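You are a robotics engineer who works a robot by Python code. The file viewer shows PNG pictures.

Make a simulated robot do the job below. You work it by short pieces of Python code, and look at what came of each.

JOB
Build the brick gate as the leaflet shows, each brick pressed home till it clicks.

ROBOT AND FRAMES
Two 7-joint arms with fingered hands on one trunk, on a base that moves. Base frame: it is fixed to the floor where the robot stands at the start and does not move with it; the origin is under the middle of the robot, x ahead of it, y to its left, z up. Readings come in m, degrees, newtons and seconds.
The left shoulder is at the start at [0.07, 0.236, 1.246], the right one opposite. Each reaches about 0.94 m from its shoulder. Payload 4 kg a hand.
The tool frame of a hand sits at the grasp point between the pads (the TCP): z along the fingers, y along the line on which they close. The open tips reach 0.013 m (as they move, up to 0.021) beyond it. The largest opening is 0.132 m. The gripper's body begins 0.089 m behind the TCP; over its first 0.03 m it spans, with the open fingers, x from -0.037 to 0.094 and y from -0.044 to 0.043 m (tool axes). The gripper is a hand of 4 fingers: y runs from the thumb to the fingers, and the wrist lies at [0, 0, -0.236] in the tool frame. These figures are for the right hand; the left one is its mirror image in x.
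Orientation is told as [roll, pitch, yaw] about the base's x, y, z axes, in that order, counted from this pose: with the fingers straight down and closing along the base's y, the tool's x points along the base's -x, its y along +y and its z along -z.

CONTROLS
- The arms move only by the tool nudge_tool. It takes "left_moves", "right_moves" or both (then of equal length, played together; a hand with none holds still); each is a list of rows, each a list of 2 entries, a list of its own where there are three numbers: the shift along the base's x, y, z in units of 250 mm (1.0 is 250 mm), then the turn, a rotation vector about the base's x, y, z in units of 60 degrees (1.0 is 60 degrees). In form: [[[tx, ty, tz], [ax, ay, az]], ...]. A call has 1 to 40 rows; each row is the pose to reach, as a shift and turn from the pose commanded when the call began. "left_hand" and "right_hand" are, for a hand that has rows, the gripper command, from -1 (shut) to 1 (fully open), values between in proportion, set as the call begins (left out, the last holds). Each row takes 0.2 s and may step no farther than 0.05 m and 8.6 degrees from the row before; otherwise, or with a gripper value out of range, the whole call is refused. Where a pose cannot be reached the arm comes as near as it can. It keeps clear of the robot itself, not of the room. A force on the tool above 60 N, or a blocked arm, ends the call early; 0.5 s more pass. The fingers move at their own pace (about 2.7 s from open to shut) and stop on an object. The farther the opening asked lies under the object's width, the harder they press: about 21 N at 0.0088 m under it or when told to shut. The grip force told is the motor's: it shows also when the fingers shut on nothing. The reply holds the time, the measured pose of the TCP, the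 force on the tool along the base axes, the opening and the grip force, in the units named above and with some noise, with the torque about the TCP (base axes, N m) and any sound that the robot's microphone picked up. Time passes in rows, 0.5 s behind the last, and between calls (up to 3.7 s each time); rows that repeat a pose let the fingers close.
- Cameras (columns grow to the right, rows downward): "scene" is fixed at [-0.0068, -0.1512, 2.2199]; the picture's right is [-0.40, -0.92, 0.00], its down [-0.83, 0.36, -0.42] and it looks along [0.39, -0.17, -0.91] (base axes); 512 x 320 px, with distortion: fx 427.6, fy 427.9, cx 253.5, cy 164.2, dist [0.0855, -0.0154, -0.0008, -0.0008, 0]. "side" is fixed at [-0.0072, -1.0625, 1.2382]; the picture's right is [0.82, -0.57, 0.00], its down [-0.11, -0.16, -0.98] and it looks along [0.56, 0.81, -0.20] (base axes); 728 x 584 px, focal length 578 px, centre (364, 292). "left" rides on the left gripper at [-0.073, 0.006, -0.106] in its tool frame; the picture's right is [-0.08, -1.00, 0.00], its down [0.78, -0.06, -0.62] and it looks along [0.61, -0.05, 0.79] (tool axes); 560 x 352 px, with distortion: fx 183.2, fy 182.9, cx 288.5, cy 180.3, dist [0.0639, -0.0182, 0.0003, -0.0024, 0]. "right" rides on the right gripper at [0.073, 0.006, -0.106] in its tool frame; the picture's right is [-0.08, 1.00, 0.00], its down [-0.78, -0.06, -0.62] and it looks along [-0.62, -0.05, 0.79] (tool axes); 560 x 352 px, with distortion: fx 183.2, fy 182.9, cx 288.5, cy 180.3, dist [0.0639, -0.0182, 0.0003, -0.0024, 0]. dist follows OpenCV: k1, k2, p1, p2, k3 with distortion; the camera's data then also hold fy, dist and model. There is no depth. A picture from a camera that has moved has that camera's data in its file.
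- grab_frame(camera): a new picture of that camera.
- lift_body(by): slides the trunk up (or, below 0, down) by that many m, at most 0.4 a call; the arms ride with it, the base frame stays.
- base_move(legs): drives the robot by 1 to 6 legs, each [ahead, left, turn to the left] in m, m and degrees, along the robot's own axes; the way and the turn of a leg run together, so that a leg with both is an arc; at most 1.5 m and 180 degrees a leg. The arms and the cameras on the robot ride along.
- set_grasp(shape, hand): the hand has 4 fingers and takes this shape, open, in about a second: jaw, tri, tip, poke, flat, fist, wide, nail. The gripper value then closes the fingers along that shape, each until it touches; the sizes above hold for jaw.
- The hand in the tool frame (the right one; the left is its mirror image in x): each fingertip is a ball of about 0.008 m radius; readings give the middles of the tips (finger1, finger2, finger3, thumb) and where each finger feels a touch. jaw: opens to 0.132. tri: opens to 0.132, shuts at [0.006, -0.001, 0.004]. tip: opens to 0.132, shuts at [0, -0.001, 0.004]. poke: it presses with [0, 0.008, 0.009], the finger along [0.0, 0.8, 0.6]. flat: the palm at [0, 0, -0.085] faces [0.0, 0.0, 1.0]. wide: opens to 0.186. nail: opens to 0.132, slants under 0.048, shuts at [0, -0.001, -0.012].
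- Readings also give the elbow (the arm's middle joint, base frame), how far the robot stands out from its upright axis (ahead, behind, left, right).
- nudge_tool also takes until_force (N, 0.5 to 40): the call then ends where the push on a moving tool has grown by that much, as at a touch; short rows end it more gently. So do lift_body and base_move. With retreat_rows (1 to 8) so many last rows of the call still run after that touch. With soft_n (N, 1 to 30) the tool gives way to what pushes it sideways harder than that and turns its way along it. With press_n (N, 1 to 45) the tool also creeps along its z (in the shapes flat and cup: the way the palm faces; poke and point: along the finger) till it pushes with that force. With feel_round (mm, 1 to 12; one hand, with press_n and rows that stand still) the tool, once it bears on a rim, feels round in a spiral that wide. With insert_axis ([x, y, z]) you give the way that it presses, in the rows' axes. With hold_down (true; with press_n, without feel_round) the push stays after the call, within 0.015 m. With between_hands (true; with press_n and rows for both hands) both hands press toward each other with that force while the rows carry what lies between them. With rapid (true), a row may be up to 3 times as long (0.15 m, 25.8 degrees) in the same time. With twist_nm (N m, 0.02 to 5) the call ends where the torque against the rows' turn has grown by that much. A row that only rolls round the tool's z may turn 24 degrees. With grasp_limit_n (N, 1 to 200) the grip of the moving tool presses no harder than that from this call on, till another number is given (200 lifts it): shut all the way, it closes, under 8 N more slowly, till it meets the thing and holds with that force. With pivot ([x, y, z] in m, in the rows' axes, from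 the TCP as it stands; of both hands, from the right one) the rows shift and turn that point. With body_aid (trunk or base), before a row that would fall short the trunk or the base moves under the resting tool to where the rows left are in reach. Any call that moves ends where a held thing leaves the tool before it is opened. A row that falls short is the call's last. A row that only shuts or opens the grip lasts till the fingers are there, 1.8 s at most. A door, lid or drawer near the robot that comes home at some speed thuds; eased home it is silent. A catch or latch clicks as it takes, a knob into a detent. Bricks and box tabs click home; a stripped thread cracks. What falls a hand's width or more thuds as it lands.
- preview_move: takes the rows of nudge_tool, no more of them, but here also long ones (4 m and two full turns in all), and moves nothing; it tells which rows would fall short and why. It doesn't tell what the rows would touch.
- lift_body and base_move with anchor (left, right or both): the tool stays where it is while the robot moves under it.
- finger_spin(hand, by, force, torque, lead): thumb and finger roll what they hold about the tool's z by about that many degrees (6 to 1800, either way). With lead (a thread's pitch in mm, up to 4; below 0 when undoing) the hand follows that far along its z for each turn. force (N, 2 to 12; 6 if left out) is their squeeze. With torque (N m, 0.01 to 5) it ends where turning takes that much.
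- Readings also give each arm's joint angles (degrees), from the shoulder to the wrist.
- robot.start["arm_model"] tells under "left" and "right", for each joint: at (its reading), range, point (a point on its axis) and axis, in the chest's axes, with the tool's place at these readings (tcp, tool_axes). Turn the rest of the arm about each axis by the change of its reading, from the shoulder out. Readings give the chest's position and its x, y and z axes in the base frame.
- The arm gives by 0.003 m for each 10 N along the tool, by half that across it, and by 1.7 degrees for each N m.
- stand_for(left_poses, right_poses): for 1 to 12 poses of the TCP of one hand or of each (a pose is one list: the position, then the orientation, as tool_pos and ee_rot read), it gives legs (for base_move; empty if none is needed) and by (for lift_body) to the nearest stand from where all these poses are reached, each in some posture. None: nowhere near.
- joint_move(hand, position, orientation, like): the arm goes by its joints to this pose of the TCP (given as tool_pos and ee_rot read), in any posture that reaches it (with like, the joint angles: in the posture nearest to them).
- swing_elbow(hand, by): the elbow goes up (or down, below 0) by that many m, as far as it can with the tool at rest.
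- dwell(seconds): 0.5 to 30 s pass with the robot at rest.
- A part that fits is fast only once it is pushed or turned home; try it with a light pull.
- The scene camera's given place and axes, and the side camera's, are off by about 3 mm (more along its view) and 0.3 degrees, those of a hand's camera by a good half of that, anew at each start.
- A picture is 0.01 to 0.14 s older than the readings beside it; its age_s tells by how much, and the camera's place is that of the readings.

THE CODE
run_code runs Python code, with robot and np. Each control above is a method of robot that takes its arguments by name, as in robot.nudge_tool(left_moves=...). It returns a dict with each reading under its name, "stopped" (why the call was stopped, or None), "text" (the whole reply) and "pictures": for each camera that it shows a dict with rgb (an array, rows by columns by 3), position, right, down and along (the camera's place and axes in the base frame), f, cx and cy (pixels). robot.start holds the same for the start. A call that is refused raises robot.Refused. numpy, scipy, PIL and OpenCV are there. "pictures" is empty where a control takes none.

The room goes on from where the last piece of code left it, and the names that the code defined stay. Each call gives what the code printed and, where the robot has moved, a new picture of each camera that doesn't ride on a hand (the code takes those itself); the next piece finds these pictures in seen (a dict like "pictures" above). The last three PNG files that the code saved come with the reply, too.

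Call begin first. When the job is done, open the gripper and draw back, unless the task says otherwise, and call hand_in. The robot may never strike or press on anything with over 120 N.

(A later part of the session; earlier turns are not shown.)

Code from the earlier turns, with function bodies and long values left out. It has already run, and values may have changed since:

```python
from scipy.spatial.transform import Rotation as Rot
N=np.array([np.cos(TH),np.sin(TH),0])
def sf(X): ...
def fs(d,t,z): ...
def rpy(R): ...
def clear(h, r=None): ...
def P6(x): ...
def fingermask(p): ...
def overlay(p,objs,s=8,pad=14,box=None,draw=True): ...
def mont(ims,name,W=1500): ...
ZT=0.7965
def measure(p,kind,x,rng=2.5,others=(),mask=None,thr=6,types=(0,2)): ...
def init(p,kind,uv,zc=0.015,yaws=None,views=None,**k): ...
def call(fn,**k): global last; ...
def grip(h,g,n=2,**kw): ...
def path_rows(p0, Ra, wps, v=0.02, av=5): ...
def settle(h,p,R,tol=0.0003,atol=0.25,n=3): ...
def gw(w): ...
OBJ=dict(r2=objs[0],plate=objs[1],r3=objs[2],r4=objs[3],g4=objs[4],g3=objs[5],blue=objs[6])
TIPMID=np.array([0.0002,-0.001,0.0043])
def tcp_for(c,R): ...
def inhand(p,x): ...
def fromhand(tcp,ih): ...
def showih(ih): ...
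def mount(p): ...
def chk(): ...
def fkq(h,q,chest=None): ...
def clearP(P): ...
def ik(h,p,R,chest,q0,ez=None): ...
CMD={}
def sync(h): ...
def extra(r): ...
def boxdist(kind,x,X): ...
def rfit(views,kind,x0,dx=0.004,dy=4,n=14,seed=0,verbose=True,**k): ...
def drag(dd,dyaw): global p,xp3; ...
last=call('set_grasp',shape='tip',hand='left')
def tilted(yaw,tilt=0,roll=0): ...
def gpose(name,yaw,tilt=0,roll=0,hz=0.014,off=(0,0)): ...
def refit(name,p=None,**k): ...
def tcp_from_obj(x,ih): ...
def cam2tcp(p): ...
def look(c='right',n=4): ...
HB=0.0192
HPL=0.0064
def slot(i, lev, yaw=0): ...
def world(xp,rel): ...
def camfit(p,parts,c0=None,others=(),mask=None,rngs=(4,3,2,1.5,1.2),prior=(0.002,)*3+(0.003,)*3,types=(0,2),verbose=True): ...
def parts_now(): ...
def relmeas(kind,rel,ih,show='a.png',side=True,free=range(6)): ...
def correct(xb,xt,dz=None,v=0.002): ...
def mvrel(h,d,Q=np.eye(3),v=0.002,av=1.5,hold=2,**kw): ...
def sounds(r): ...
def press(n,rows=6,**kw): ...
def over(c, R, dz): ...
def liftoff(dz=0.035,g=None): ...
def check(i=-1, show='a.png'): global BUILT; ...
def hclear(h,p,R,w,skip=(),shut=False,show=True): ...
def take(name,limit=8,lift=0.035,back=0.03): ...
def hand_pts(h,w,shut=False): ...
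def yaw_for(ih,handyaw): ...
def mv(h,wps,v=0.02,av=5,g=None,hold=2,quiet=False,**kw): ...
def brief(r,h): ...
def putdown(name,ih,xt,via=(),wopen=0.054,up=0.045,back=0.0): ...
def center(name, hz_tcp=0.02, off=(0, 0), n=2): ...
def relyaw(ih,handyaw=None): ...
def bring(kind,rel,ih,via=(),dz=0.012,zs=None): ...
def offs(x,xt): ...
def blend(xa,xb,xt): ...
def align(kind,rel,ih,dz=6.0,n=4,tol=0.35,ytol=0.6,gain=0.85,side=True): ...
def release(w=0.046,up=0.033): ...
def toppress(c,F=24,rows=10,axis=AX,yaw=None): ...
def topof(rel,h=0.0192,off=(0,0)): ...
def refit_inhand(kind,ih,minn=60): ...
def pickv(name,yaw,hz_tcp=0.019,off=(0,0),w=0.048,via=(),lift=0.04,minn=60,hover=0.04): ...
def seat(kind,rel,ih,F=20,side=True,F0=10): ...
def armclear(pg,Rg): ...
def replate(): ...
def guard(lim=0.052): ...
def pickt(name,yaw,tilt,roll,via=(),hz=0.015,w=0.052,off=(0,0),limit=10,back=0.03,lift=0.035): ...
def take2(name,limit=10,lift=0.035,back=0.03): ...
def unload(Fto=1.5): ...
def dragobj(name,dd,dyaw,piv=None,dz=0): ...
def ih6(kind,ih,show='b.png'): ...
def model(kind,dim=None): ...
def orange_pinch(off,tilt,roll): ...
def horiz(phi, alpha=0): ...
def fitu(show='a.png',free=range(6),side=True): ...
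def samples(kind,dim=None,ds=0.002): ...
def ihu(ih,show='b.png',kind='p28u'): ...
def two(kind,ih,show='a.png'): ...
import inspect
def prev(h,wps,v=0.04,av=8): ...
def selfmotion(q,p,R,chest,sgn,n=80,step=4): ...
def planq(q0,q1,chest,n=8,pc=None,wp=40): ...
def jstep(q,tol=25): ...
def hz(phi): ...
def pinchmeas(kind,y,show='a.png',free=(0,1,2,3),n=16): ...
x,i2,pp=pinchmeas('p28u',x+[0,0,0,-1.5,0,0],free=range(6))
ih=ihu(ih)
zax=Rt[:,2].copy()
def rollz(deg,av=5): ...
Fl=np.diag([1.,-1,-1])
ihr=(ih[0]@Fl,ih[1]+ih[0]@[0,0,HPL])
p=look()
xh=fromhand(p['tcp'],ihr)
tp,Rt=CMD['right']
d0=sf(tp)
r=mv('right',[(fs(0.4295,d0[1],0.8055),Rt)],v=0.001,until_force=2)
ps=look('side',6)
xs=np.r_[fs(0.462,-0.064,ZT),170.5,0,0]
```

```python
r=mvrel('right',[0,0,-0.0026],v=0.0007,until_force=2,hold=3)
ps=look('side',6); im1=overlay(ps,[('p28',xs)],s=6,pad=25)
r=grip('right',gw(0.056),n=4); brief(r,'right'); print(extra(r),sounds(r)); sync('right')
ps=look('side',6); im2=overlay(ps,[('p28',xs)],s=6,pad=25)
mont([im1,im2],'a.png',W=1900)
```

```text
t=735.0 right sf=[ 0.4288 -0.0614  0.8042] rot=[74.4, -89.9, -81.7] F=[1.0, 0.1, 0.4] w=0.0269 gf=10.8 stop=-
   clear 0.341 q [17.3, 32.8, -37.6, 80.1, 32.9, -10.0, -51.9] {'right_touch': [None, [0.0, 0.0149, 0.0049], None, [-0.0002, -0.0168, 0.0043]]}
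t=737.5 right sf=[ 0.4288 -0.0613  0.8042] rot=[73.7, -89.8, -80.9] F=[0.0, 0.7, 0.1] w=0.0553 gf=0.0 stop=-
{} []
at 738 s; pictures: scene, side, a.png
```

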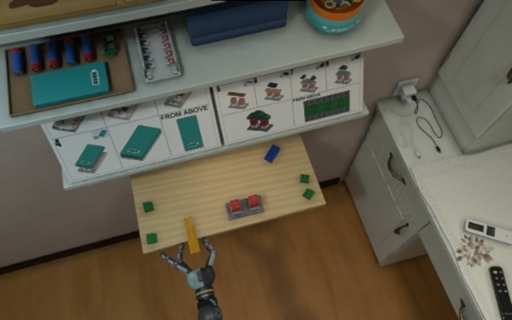

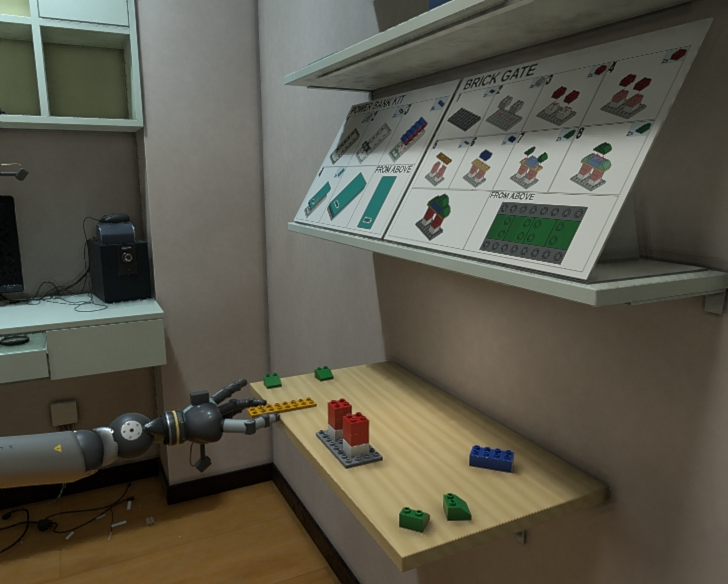

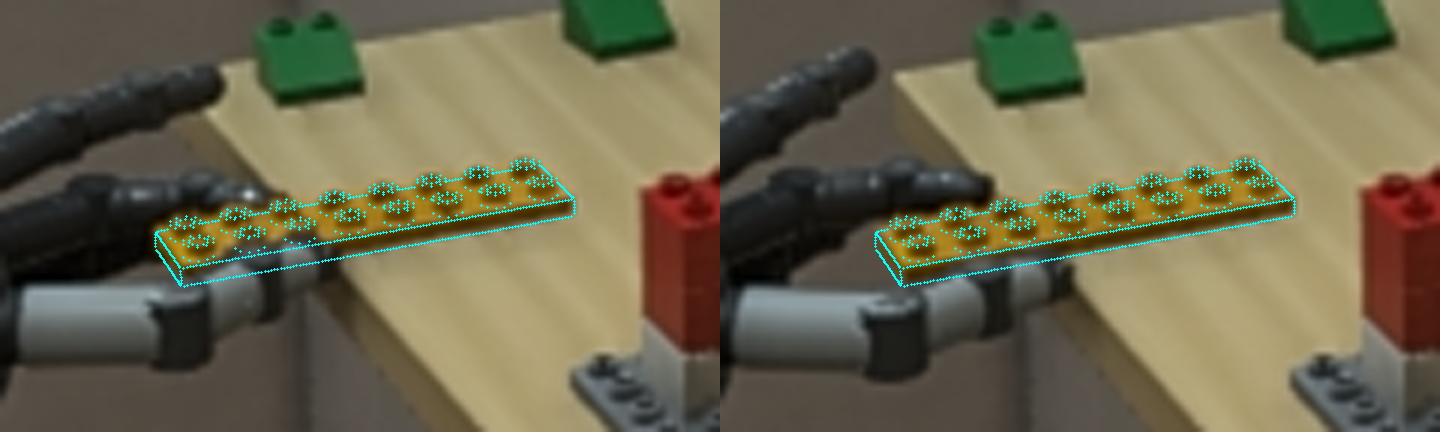

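```python
OBJ['orange']=('p28',np.r_[fs(0.4635,-0.064,ZT),170.5,0,0])
tp,Rt=CMD['right']
r=mv('right',[(tp-0.01*N,Rt),(tp-0.07*N,Rt)],v=0.006,quiet=True)
r=mv('right',[(tp-0.10*N,Rt),(tp-0.13*N+[0,0,0.08],Rt)],v=0.02)
chest=np.array(last['chest position']); qn=np.array(last['right_joint angles']); print(chest)
qv,e,P=ik('right',fs(0.28,-0.08,0.89),tilted(-8),chest,np.array([-30,125,30,115,-70,10,65.])); print(qv.round(),e)
Q=np.array([qn+(qv-qn)*s for s in np.linspace(0,1,7)])
for q in Q:
    P,Rr=fkq('right',q,chest); H=hand_pts('right',0.056); X=H[:,:3]@Rr.T+P[-1]; print(q.round(),'tcp',sf(P[-1]).round(2),'wrist',sf(P[5]).round(2),'elbow',sf(P[3]).round(2),'z',sf(Rr[:,2]).round(1),(X@N+H[:,3]).max().round(3))
```

```text
t=742.9 right sf=[ 0.2998 -0.0623  0.8828] rot=[43.9, -89.8, -51.3] F=[1.2, -0.1, 0.1] w=0.0553 gf=0.0 stop=-
   clear 0.364 q [-0.5, 46.4, -35.5, 115.3, 45.3, -23.5, -61.4] {}
[-0.329   0.2243  1.1604]
[-56. 146.  34.  85. -57.  31.  54.] 2.9677954089710635e-05
[ -0.  46. -36. 115.  45. -24. -61.] tcp [ 0.3  -0.06  0.89] wrist [ 0.06 -0.06  0.89] elbow [-0.2  -0.28  0.91] z [1. 0. 0.] 0.311
[-10.  63. -24. 110.  28. -14. -42.] tcp [ 0.31 -0.14  0.87] wrist [ 0.07 -0.18  0.89] elbow [-0.22 -0.35  0.99] z [ 1.   0.2 -0.1] 0.326
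[-19.  80. -12. 105.  11.  -5. -23.] tcp [ 0.31 -0.2   0.86] wrist [ 0.1  -0.27  0.93] elbow [-0.2  -0.38  1.09] z [ 0.9  0.3 -0.3] 0.336
[-28.  96.  -1. 100.  -6.   4.  -4.] tcp [ 0.31 -0.23  0.86] wrist [ 0.14 -0.31  1.  ] elbow [-0.17 -0.38  1.18] z [ 0.7  0.3 -0.6] 0.34
[-37. 113.  11.  95. -23.  13.  16.] tcp [ 0.31 -0.23  0.88] wrist [ 0.19 -0.29  1.07] elbow [-0.11 -0.34  1.26] z [ 0.5  0.3 -0.8] 0.34
[-47. 130.  23.  90. -40.  22.  35.] tcp [ 0.31 -0.17  0.89] wrist [ 0.25 -0.21  1.12] elbow [-0.04 -0.28  1.3 ] z [ 0.3  0.1 -1. ] 0.342
[-56. 146.  34.  85. -57.  31.  54.] tcp [ 0.28 -0.08  0.89] wrist [ 0.28 -0.08  1.13] elbow [ 0.02 -0.19  1.31] z [-0.  0. -1.] 0.344
at 743 s; pictures: scene, side
```

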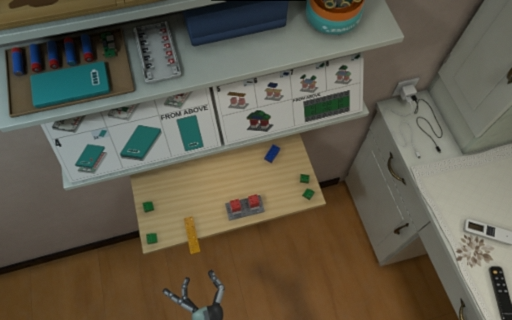

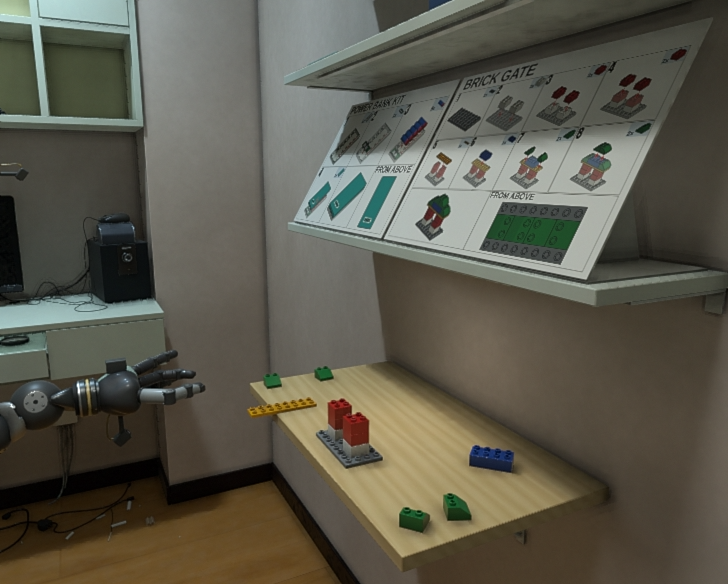

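```python
for q in Q[1:6]:
    P,Rr=fkq('right',q,chest)
    r=mv('right',[(P[-1]-0.03*N,Rr)],v=0.025,av=5); print('   plan',q.round(),'elbow',sf(r['right_elbow']))
r=mv('right',[(fs(0.12,-0.10,0.95),tilted(-8))],v=0.025,av=5); print('elbow',sf(r['right_elbow']),r['chest position'])
```

```text
t=744.6 right sf=[ 0.276  -0.1372  0.8652] rot=[-47.5, -82.3, 49.3] F=[0.5, -0.2, 0.3] w=0.0553 gf=0.2 stop=-
   clear 0.392 q [-11.1, 69.7, -31.3, 114.9, 38.1, -16.3, -41.2] {}
   plan [-10.  63. -24. 110.  28. -14. -42.] elbow [-0.2132 -0.3644  1.0226]
t=747.1 right sf=[ 0.2804 -0.1967  0.8538] rot=[-19.4, -70.9, 30.4] F=[-0.9, -0.5, -0.5] w=0.0553 gf=0.1 stop=-
   clear 0.394 q [-15.1, 90.9, -29.4, 110.0, 26.6, -8.2, -17.7] {}
   plan [-19.  80. -12. 105.  11.  -5. -23.] elbow [-0.1883 -0.3899  1.1446]
t=748.7 right sf=[ 0.2834 -0.2307  0.8625] rot=[-2.8, -54.9, 19.4] F=[0.0, -0.2, -0.4] w=0.0553 gf=0.1 stop=-
   clear 0.389 q [-13.2, 104.0, -25.1, 106.1, 5.6, 2.0, 0.4] {}
   plan [-28.  96.  -1. 100.  -6.   4.  -4.] elbow [-0.1679 -0.3788  1.2241]
t=750.4 right sf=[ 0.2832 -0.2252  0.878 ] rot=[4.5, -35.8, 11.2] F=[-0.3, -0.3, 1.0] w=0.0553 gf=0.2 stop=-
   clear 0.378 q [-25.7, 114.3, -3.6, 102.5, -18.3, 10.1, 17.6] {}
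   plan [-37. 113.  11.  95. -23.  13.  16.] elbow [-0.1272 -0.3499  1.2789]
t=752.5 right sf=[ 0.2794 -0.1748  0.89  ] rot=[5.1, -16.6, 2.7] F=[0.3, 1.5, 0.3] w=0.0553 gf=0.1 stop=-
   clear 0.352 q [-38.0, 132.0, 10.6, 98.9, -32.4, 20.0, 40.5] {}
   plan [-47. 130.  23.  90. -40.  22.  35.] elbow [-0.0549 -0.2782  1.3312]
t=755.5 right sf=[ 0.1202 -0.1005  0.9495] rot=[0.0, 0.0, -8.1] F=[0.4, 1.0, 0.6] w=0.0553 gf=0.1 stop=-
   clear 0.464 q [-24.6, 134.6, 21.1, 123.5, -57.5, 26.3, 67.4] {}
elbow [-0.096  -0.2671  1.3794] [-0.3287, 0.2227, 1.1614]
at 756 s; pictures: scene, side
```

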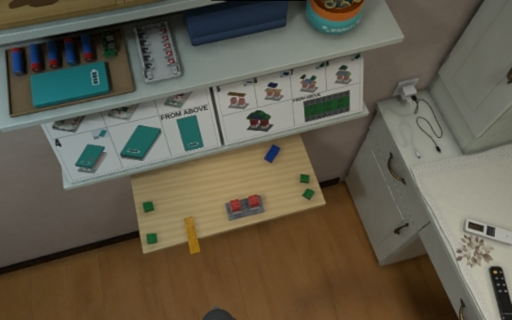

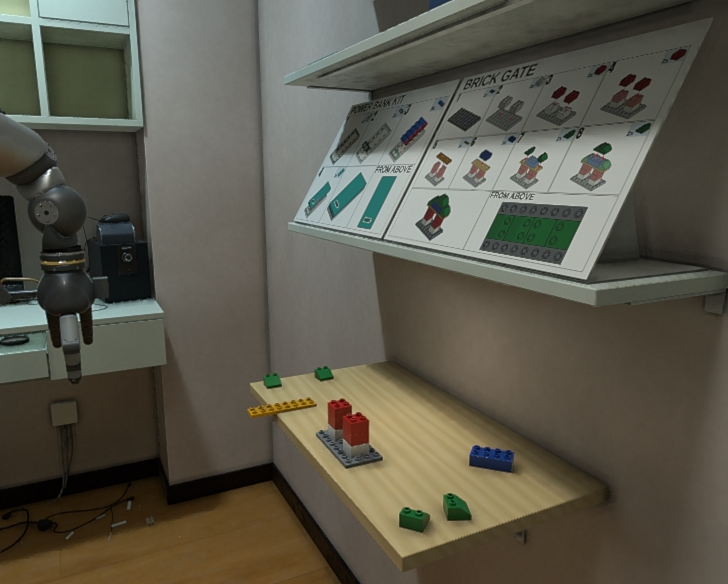

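```python
r=call('lift_body',by=-0.07); CMD.clear()
bx,by,bh=r['robot x, y, heading']; d=Rot.from_euler('z',-bh,degrees=True).as_matrix()[:2,:2]@[0.024-bx,0.199-by]
r=call('base_move',legs=[[float(d[0]),float(d[1]),0]]); print(r['stopped'],r['robot x, y, heading'],sounds(r))
r=call('dwell',seconds=0.7); CMD.clear(); brief(r,'right'); print(r['chest position'],r['right_joint angles'],clear('right'))
p=refit('orange',n=24,dx=0.005,dy=3); y=OBJ['orange'][1]; ps=look('side',6)
mont([overlay(p,[('p28',y)],s=4,pad=40),overlay(ps,[('p28',y)],s=8,pad=25)],'a.png',W=1900)
```

```text
None [0.0169, 0.1974, 0.3] []
t=760.2 right sf=[ 0.4736 -0.0749  0.8804] rot=[-0.1, 0.0, -7.9] F=[-0.4, -0.1, 0.0] w=0.0553 gf=0.1 stop=-
[0.0255, 0.1993, 1.0895] [-24.9, 134.3, 21.6, 123.3, -58.0, 26.2, 67.2] (np.float64(0.109), 5)
p28 sf [ 0.4624 -0.0625  0.7977] yaw 171.11 tilt [0. 0.] n 310 inl 0.95 med 0.15
   moved [-0.9  1.6  0.   0.6]
at 760 s; pictures: scene, side, a.png
```

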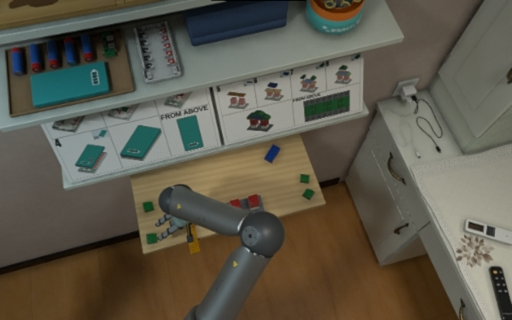

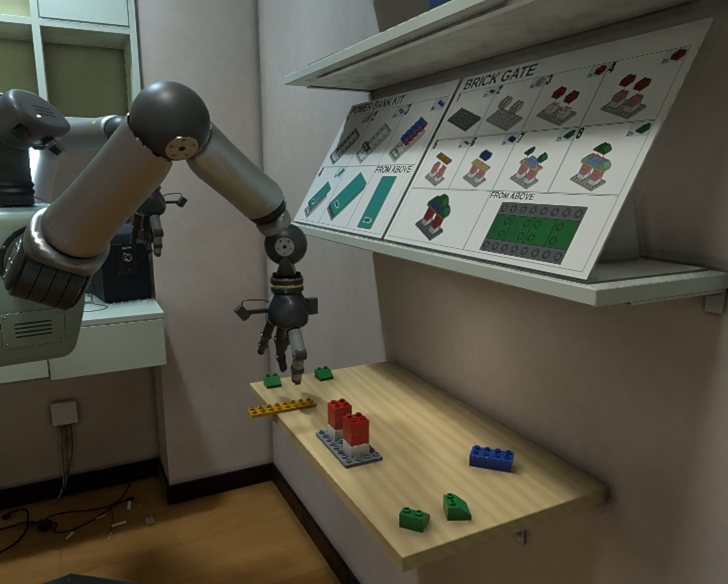

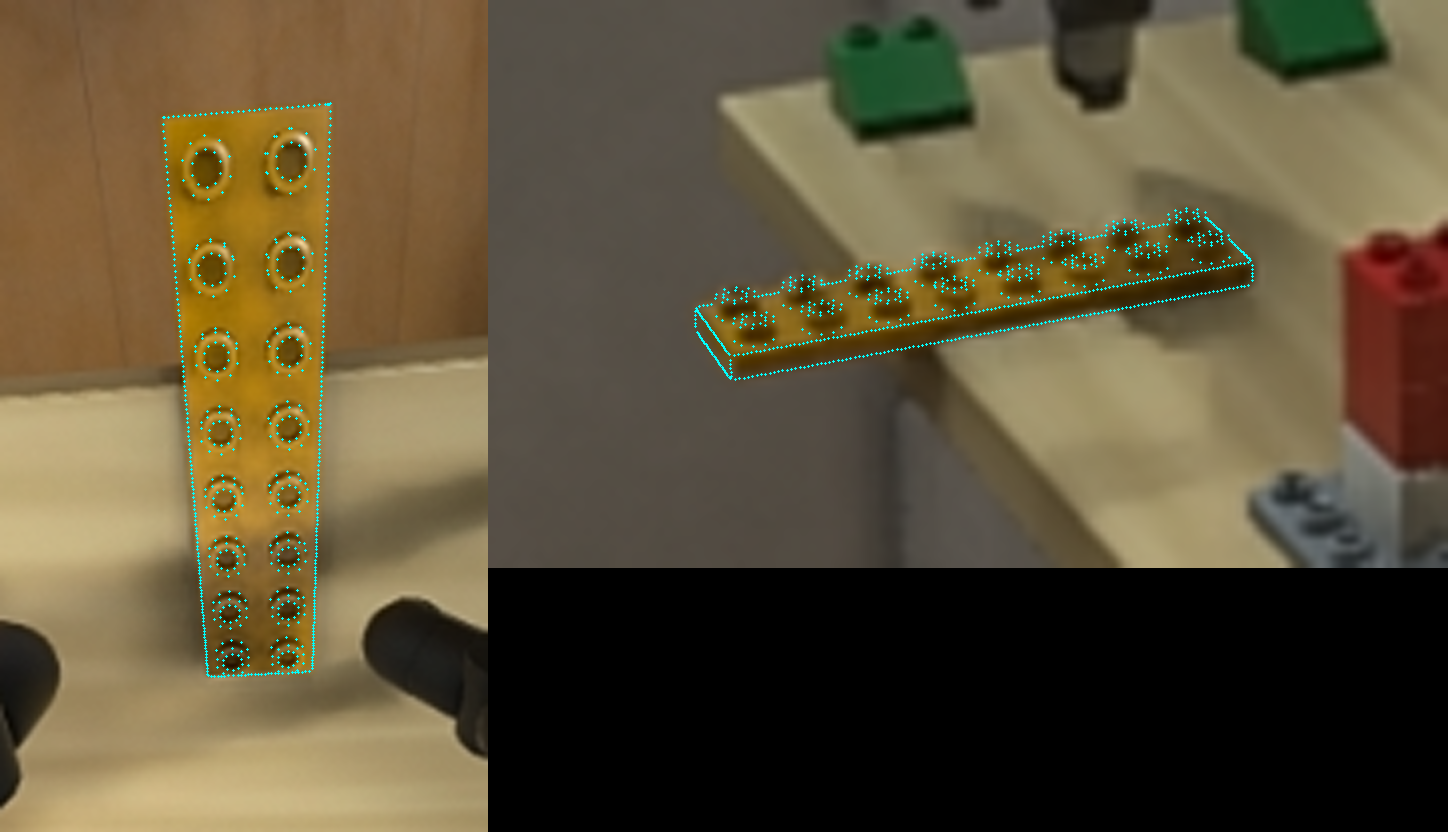

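```python
y=OBJ['orange'][1]; Rg=tilted(y[3]-180,0,2); cg=y[:3]+P6(y)[0]@[0.028,0,0.005]; pg=tcp_for(cg,Rg); print(sf(pg),sf(pg+Rg@[0,0.085,0]))
r=mv('right',[(pg+[0,0,0.035],Rg)],v=0.012,g=gw(0.05))
p=refit('orange',n=16,dx=0.003,dy=2); y=OBJ['orange'][1]; Rg=tilted(y[3]-180,0,2); cg=y[:3]+P6(y)[0]@[0.028,0,0.005]; pg=tcp_for(cg,Rg)
r=mv('right',[(pg+[0,0,0.012],Rg)],v=0.006,quiet=True)
r=mv('right',[(pg,Rg)],v=0.002,until_force=3,hold=3)
x,i2,pp=pinchmeas('p28',y)
```

```text
[ 0.4346 -0.0612  0.8071] [0.4359 0.0237 0.81  ]
t=762.2 right sf=[ 0.4341 -0.0607  0.8402] rot=[1.8, 0.1, -9.0] F=[0.6, -0.3, -0.4] w=0.0498 gf=0.1 stop=-
   clear 0.152 q [-26.1, 129.9, 20.5, 131.6, -55.5, 19.0, 72.9] {}
p28 sf [ 0.4637 -0.0628  0.7977] yaw 171.27 tilt [0. 0.] n 319 inl 0.94 med 0.15
   moved [ 1.2 -0.4  0.   0.2]
t=766.3 right sf=[ 0.4369 -0.0623  0.8072] rot=[1.8, 0.1, -9.0] F=[0.2, 0.2, -1.4] w=0.0498 gf=0.0 stop=-
   clear 0.159 q [-31.9, 130.0, 19.8, 130.9, -52.6, 13.8, 72.7] {}
p28 sf [ 0.4619 -0.0618  0.7977] yaw 171.09 tilt [0. 0.] n 321 inl 0.94 med 0.17
p28 sf [ 0.4622 -0.0618  0.7973] yaw 171.09 tilt [0. 0.] n 322 inl 0.95 med 0.14
   pinch point [26.49  0.4   4.02] tcp read-cam [ 0.8 -1.5  1.6] tool y in plate [ 0.001 -0.999  0.032] tool z [ 0.001 -0.032 -0.999]
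at 766 s; pictures: scene, side, a.png
```

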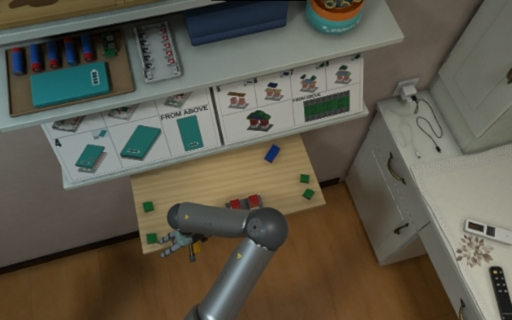

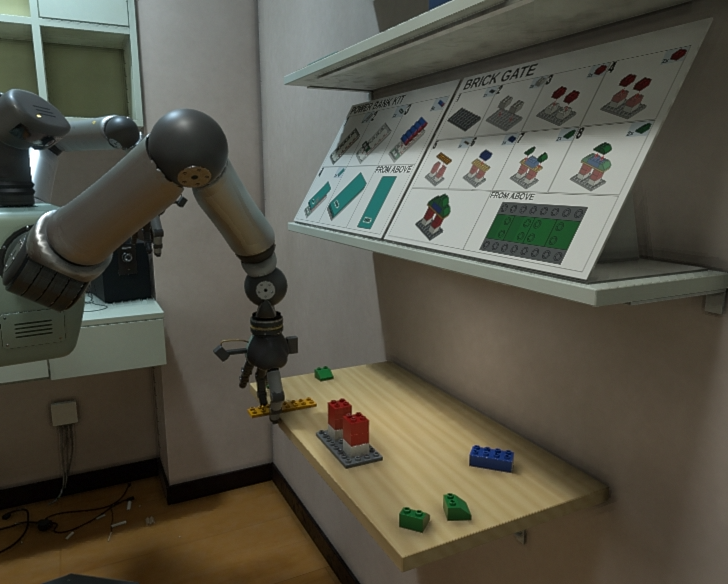

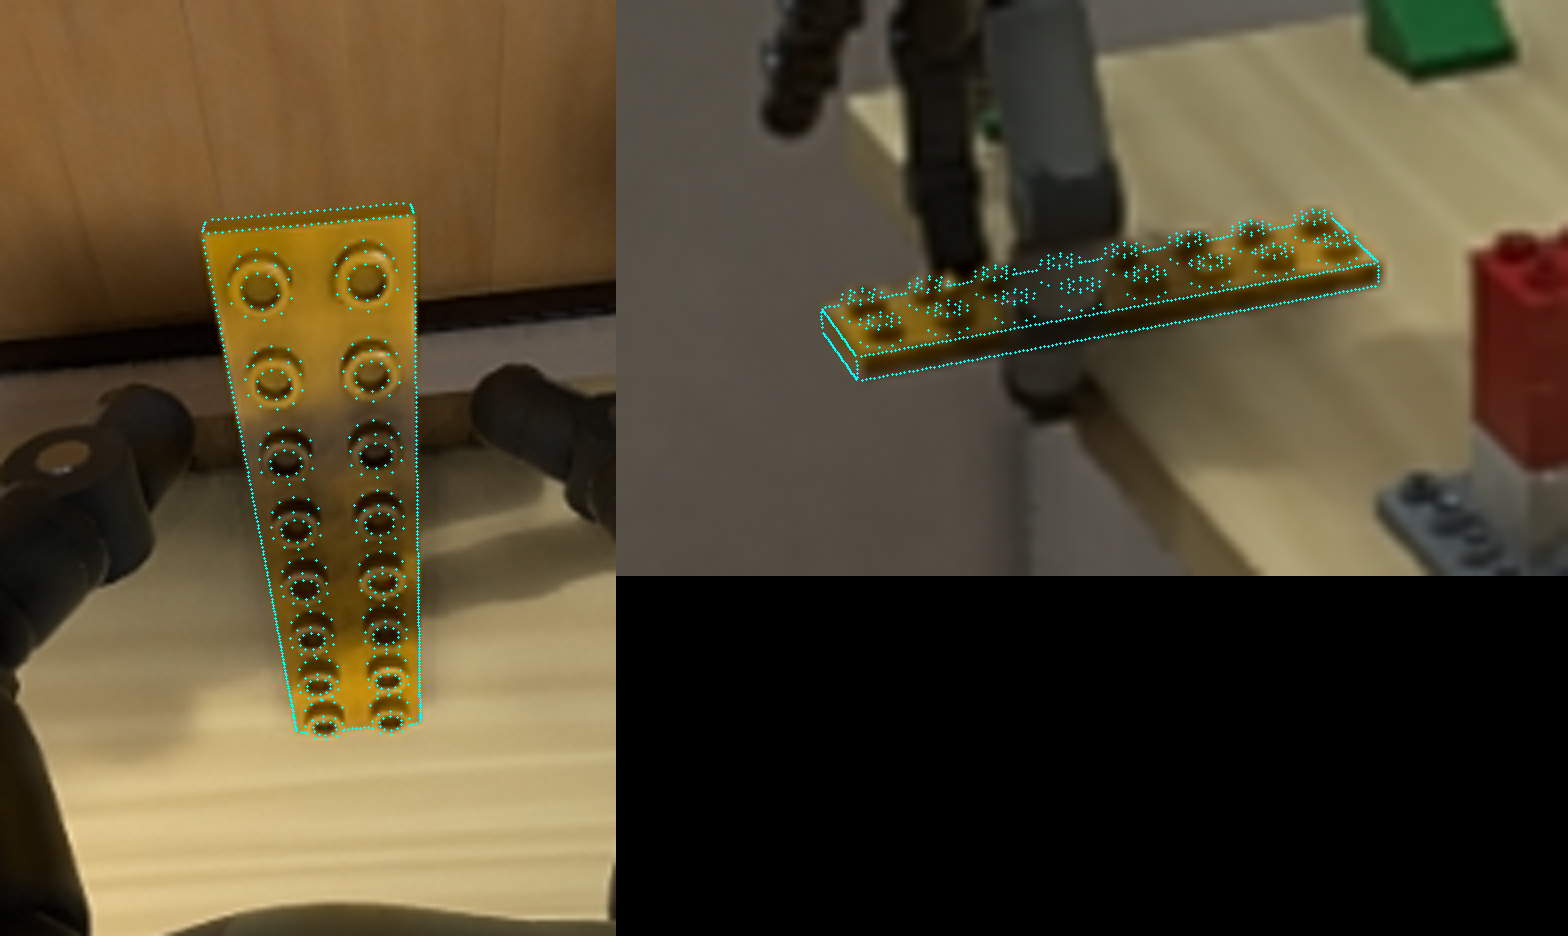

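```python
r=mvrel('right',[0,0,0.001],v=0.001,hold=2,quiet=True)
r=grip('right',-1,n=5,grasp_limit_n=10); brief(r,'right'); print(extra(r),r['right_fingertips'],sounds(r))
x,ih,pp=pinchmeas('p28',x,free=range(6),show=None)
assert 3<pp[2]<6.4 and r['right_gripper_width']>0.024
r=mvrel('right',[0,0,0.012],v=0.002); ih=ihu(ih,kind='p28'); print(ih[0].round(3))
```

```text
t=770.1 right sf=[ 0.4362 -0.0607  0.8081] rot=[1.8, 0.1, -9.0] F=[-0.4, 0.5, 1.1] w=0.0271 gf=10.0 stop=-
{'right_touch': [None, [-0.0006, 0.0162, 0.0054], None, [-0.0002, -0.015, 0.0037]]} [[0.0225, 0.083, 0.002], [0.0004, 0.0219, 0.004], [-0.0224, 0.08, 0.0028], [-0.0001, -0.0217, 0.0033]] []
p28 sf [ 0.4637 -0.0611  0.7973] yaw 170.69 tilt [0. 0.] n 310 inl 0.88 med 0.14
p28 sf [ 0.4631 -0.0611  0.798 ] yaw 170.62 tilt [-0.28  0.51] n 309 inl 0.95 med 0.14
   pinch point [26.64  2.05  4.44] tcp read-cam [-0.4  1.   1.1] tool y in plate [ 0.011 -0.999  0.037] tool z [-0.006 -0.037 -0.999]
t=772.5 right sf=[ 0.4366 -0.0601  0.8196] rot=[1.8, 0.1, -9.0] F=[0.2, 0.8, 0.4] w=0.0271 gf=10.1 stop=-
   clear 0.156 q [-29.8, 130.0, 20.0, 131.1, -53.6, 15.8, 72.8] {'right_touch': [None, [0.0002, 0.0159, 0.0044], None, [-0.0003, -0.0153, 0.0039]]}
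p28 sf [ 0.4635 -0.0602  0.8085] yaw 170.57 tilt [0.15 1.74] n 310 inl 0.93 med 0.14
   pinch point in plate frame [26.7  2.   4.4]
[[ 1.     0.009 -0.029]
 [ 0.01  -0.999  0.036]
 [-0.028 -0.037 -0.999]]
at 773 s; pictures: scene, side, b.png
```

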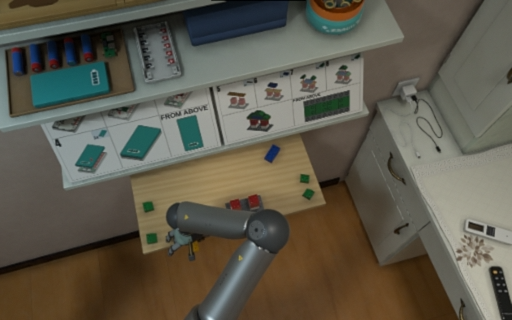

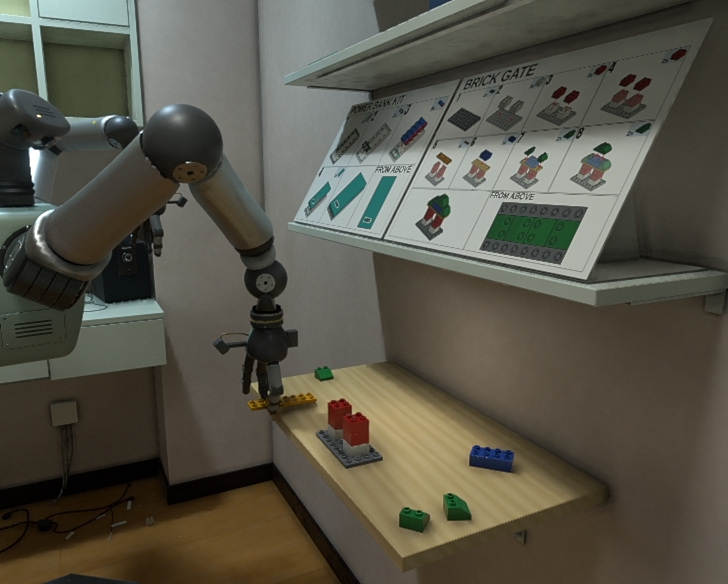

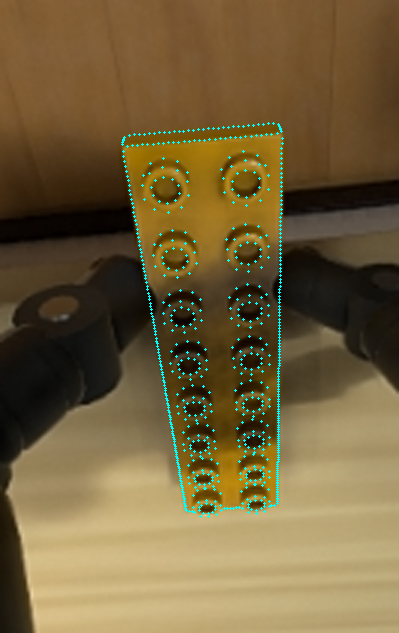

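```python
rel=slot(0,HPL+3*HB,180); print(rel); orange=OBJ.pop('orange')
xt=world(OBJ['plate'][1],rel); pg,Rg=tcp_from_obj(xt,ih); print(sf(pg),rpy(Rg)); hclear('right',pg+[0,0,0.0045],Rg,0.03,skip=['plate'],shut=True); armclear(pg+[0,0,0.03],Rg)
tp,Rt=CMD['right']
r=mv('right',[(fs(0.49,-0.065,0.83),Rt),(fs(0.49,-0.09,0.86),tilted(30,0,2)),(fs(0.49,-0.10,0.905),Rg),(np.r_[pg[:2],0.905],Rg)],v=0.01,av=4)
ih=ihu(ih,kind='p28',show=None)
```

```text
[  0.      0.      0.064 180.   ]
[ 0.5076 -0.2874  0.8705] [ 2.0922 -1.6528 81.3116]
   hand clearance mm [('gate', 0), ('table', 63), ('blue', 155), ('g4', 166)]
   arm clearance,ik err [(0.064, 0.0), (0.064, 0.0), (0.064, 0.01)] [-24. 116.  18.  89. -84.  27. -71.]
t=783.2 right sf=[ 0.5075 -0.2888  0.9031] rot=[2.7, -2.1, 81.4] F=[-0.8, 0.3, -0.1] w=0.0271 gf=9.9 stop=-
   clear 0.066 q [-17.6, 129.3, -1.9, 94.1, -64.7, 38.2, -63.8] {'right_touch': [None, [0.0003, 0.0167, 0.0049], None, [0.0009, -0.0145, 0.004]]}
p28 sf [ 0.508  -0.2621  0.8956] yaw -99.33 tilt [-0.02  0.46] n 311 inl 0.96 med 0.15
   pinch point in plate frame [26.9  1.8  4.9]
at 783 s; pictures: scene, side
```

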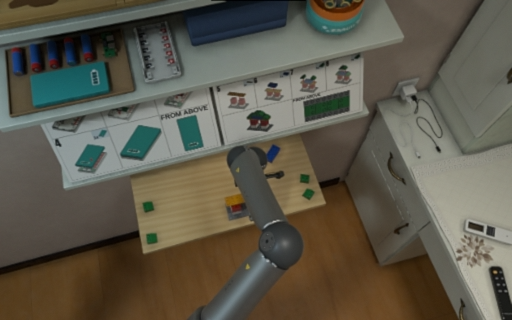

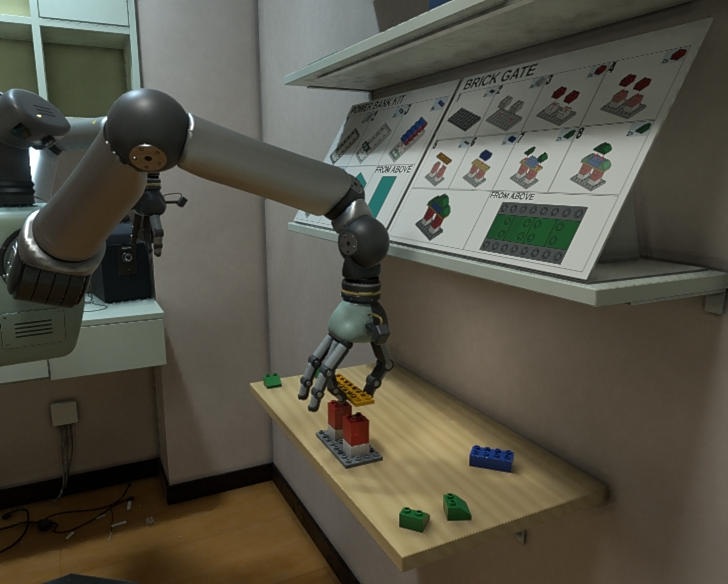

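```python
pg,Rg=tcp_from_obj(xt,ih); print(rpy(Rg))
r=mv('right',[(pg+[0,0,0.012],Rg)],v=0.004,until_force=3)
ih=ihu(ih,kind='p28',show=None)
xa,xb,xt,q=relmeas('p28',rel,ih)
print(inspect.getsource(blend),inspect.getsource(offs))
```

```text
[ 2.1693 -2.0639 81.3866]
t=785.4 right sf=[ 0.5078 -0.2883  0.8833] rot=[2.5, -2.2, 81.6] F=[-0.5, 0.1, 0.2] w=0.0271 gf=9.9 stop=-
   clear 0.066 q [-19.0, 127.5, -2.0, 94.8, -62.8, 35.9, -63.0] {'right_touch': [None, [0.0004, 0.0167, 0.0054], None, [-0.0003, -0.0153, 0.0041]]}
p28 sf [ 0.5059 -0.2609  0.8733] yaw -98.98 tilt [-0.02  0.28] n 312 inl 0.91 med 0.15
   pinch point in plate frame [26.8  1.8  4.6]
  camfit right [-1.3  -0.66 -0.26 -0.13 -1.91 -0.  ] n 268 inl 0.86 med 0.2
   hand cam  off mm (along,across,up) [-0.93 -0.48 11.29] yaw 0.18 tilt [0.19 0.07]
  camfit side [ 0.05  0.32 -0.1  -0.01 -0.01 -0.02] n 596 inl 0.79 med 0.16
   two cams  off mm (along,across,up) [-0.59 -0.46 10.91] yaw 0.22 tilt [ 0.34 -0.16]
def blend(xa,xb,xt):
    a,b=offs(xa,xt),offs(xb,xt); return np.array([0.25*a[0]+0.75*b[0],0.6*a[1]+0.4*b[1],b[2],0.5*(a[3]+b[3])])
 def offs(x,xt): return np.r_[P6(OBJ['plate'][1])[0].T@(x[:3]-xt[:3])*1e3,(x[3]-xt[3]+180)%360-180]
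at 785 s; pictures: scene, side, a.png
```

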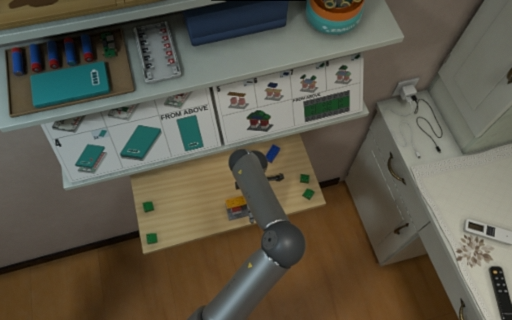

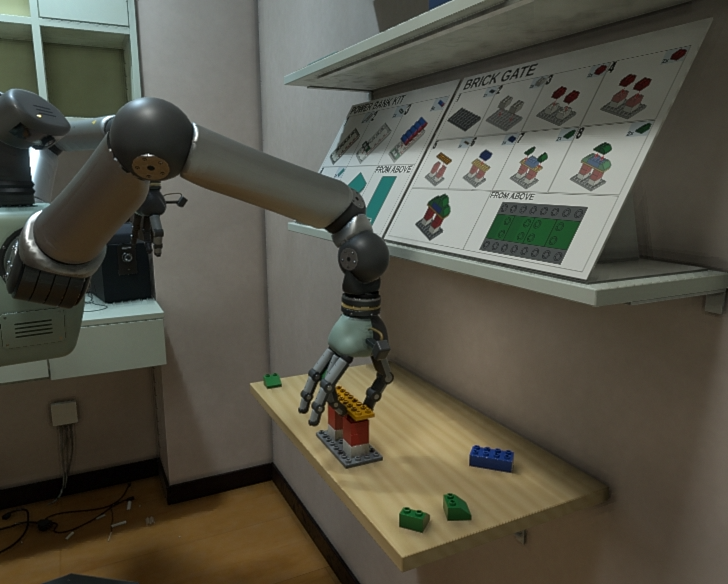

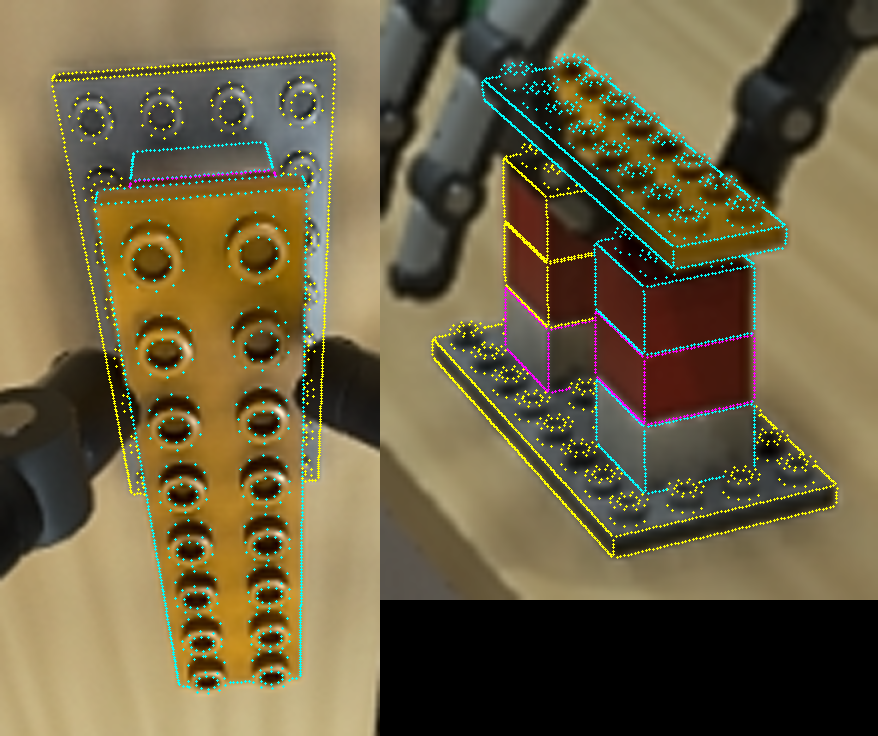

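```python
o=align('p28',rel,ih,dz=6.5,tol=0.25,ytol=0.3)
```

```text
camfit right [-1.29 -0.68 -0.22 -0.13 -1.89 -0.09] n 269 inl 0.89 med 0.19
   hand cam  off mm (along,across,up) [-0.92 -0.45 11.25] yaw 0.18 tilt [0.19 0.07]
  camfit side [ 0.05  0.33 -0.09 -0.01 -0.01 -0.02] n 596 inl 0.8 med 0.16
   two cams  off mm (along,across,up) [-0.7  -0.45 10.91] yaw 0.21 tilt [0.19 0.07]
  => off [-0.75 -0.45 10.91  0.2 ]
  camfit right [-0.87 -0.12  0.13 -0.6  -0.88 -0.14] n 260 inl 0.87 med 0.2
   hand cam  off mm (along,across,up) [-0.62 -0.32  6.75] yaw 0.24 tilt [0.2  0.08]
  camfit side [ 0.06  0.37 -0.04 -0.01 -0.01 -0.02] n 576 inl 0.81 med 0.16
   two cams  off mm (along,across,up) [-0.39 -0.33  6.39] yaw 0.25 tilt [0.2  0.08]
  => off [-0.45 -0.32  6.39  0.24]
  camfit right [-0.14 -0.45 -0.13  0.43 -0.12  0.17] n 285 inl 0.87 med 0.17
   hand cam  off mm (along,across,up) [ 0.25 -0.18  7.54] yaw -0.27 tilt [ 0.44 -0.02]
  camfit side [ 0.07  0.36 -0.03 -0.01 -0.01 -0.02] n 596 inl 0.8 med 0.16
   two cams  off mm (along,across,up) [ 0.49 -0.19  7.17] yaw -0.26 tilt [ 0.44 -0.02]
  => off [ 0.43 -0.19  7.17 -0.27]
  camfit right [ 0.07  0.83  0.57 -1.34  0.32  0.22] n 255 inl 0.87 med 0.19
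   hand cam  off mm (along,across,up) [-0.05 -0.13  6.23] yaw -0.32 tilt [ 0.22 -0.01]
  camfit side [ 0.07  0.36 -0.04 -0.01 -0.01 -0.02] n 577 inl 0.8 med 0.16
   two cams  off mm (along,across,up) [ 0.09 -0.13  6.  ] yaw -0.3 tilt [ 0.22 -0.01]
  => off [ 0.06 -0.13  6.   -0.31]
  camfit right [ 0.46 -1.    0.49 -0.12  0.28  0.98] n 284 inl 0.89 med 0.17
   hand cam  off mm (along,across,up) [-0.49  0.55  6.81] yaw 0.13 tilt [ 0.39 -0.05]
  camfit side [ 0.06  0.36 -0.04 -0.01 -0.01 -0.02] n 585 inl 0.8 med 0.16
   two cams  off mm (along,across,up) [-0.33  0.54  6.56] yaw 0.14 tilt [ 0.39 -0.05]
  => off [-0.37  0.54  6.56  0.13]
at 790 s; pictures: scene, side, a.png
```

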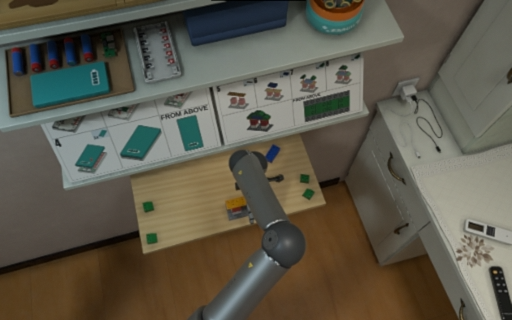

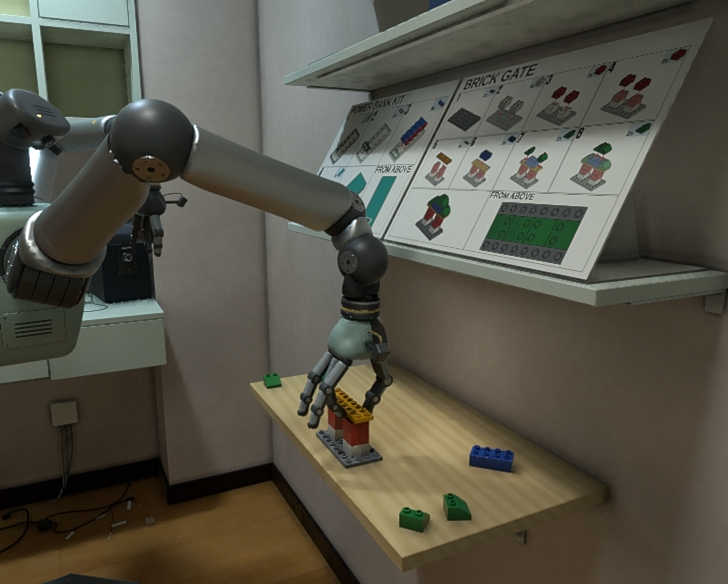

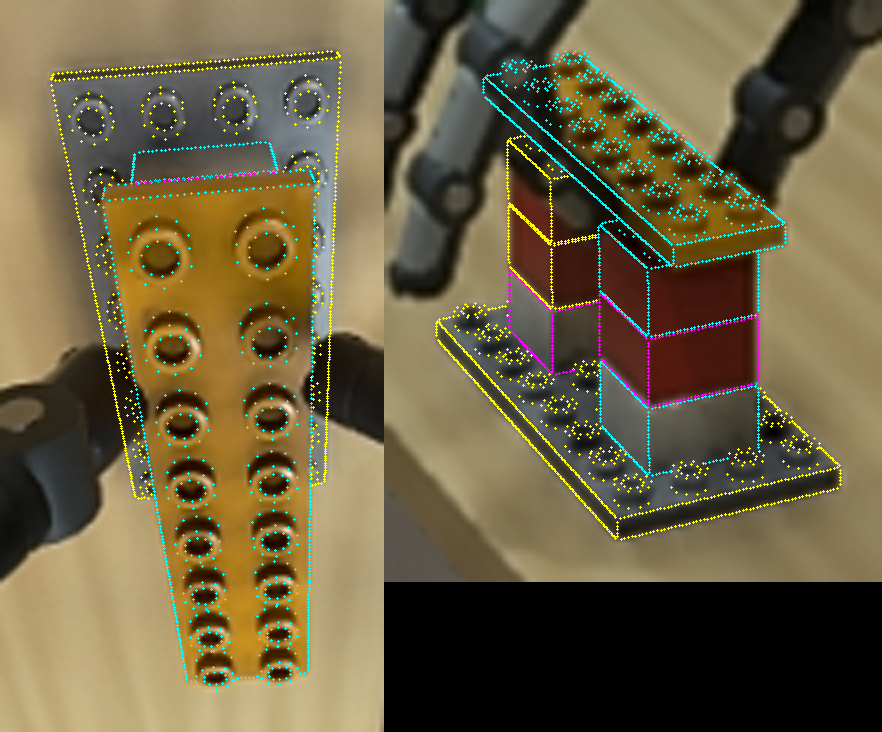

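```python
import io,contextlib
def quiet(f,*a,**k):
    with contextlib.redirect_stdout(io.StringIO()): return f(*a,**k)
def stepdown(kind,rel,ih,o,dz=1.0,gain=0.7):
    Rp=P6(OBJ['plate'][1])[0]
    r=mvrel('right',Rp@np.r_[-o[:2]*gain,-dz]*1e-3,Rot.from_euler('z',-o[3]*gain,degrees=True).as_matrix(),v=0.0007,hold=4,quiet=True)
    ih2=quiet(ihu,ih,None,kind); xa,xb,xt,q=quiet(relmeas,kind,rel,ih2,free=(0,1,2,3)); o=blend(xa,xb,xt)
    print('off',o.round(2),'tilt',(Rp.T@[xb[4],xb[5],0])[:2].round(2),'F',r.get('right_mean force'),'pinch',(ih2[0].T@(TIPMID-ih2[1])*1e3).round(1),'w',r['right_gripper_width'],sounds(r))
    return o,ih2,r
o,ih,r=stepdown('p28',rel,ih,o,1.3)
if abs(o[:2]).max()<0.6 and r['right_mean force'][2]<1: o,ih,r=stepdown('p28',rel,ih,o,1.0)
```

```text
off [0.34 0.08 5.31 0.15] tilt [ 0.5  -0.04] F [0.0, 0.2, 0.15] pinch [26.7  1.9  4.6] w 0.0271 []
off [ 0.08 -0.13  5.07  0.18] tilt [ 0.46 -0.05] F [0.07, -0.02, -0.06] pinch [26.7  1.8  4.6] w 0.0271 []
at 793 s; pictures: scene, side, a.png
```

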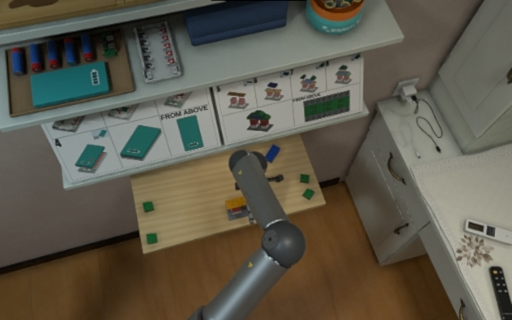

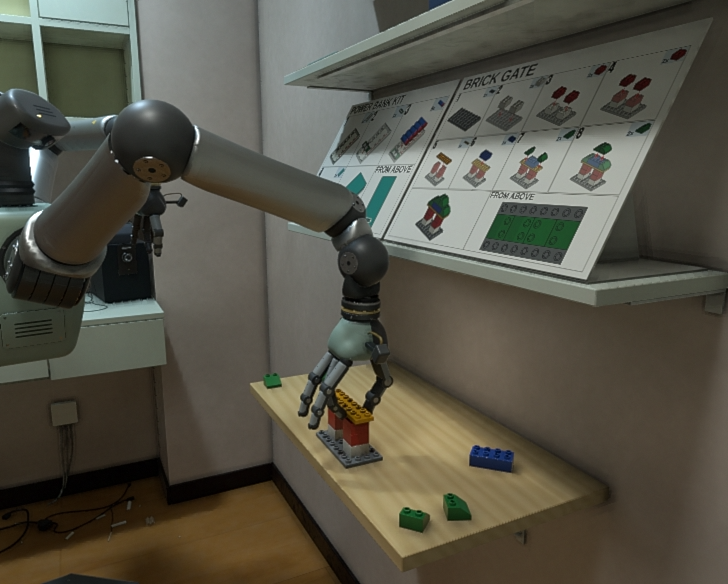

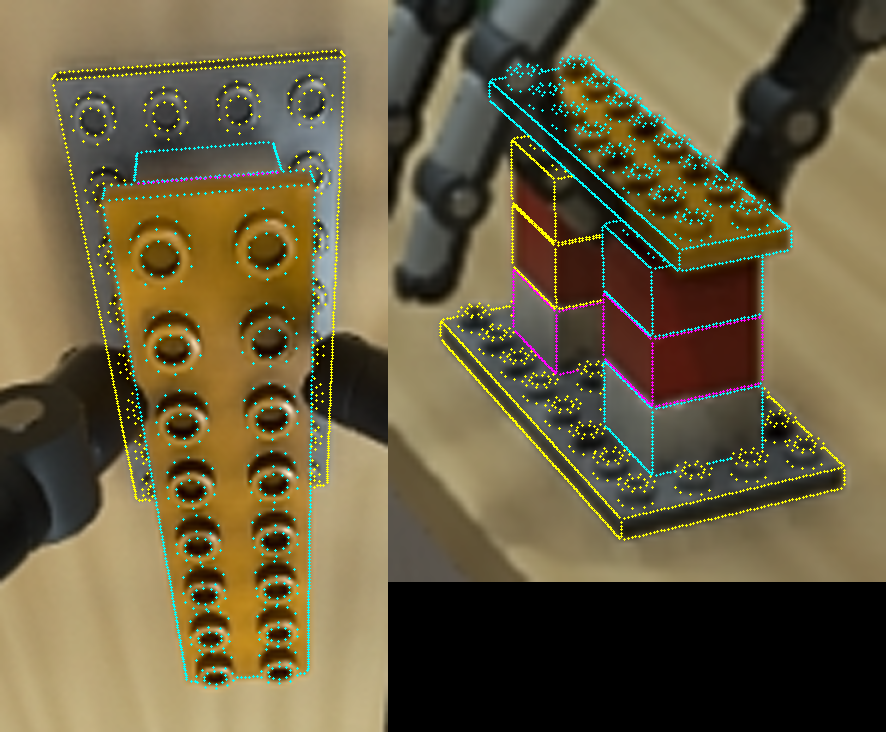

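```python
for i in range(3):
    o,ih,r=stepdown('p28',rel,ih,o,0.9,gain=0.5)
    if r['right_mean force'][2]>0.8 or abs(o[:2]).max()>0.7 or (ih[0].T@(TIPMID-ih[1]))[2]<0.0039: break
```

```text
off [-0.1  -0.25  3.86  0.21] tilt [ 0.43 -0.01] F [-0.04, -0.2, -0.21] pinch [26.8  1.8  4.7] w 0.0271 []
off [-0.06  0.02  3.58  0.14] tilt [ 0.21 -0.33] F [-0.3, -0.65, 1.14] pinch [26.6  1.8  4.3] w 0.0271 []
at 797 s; pictures: scene, side, a.png
```

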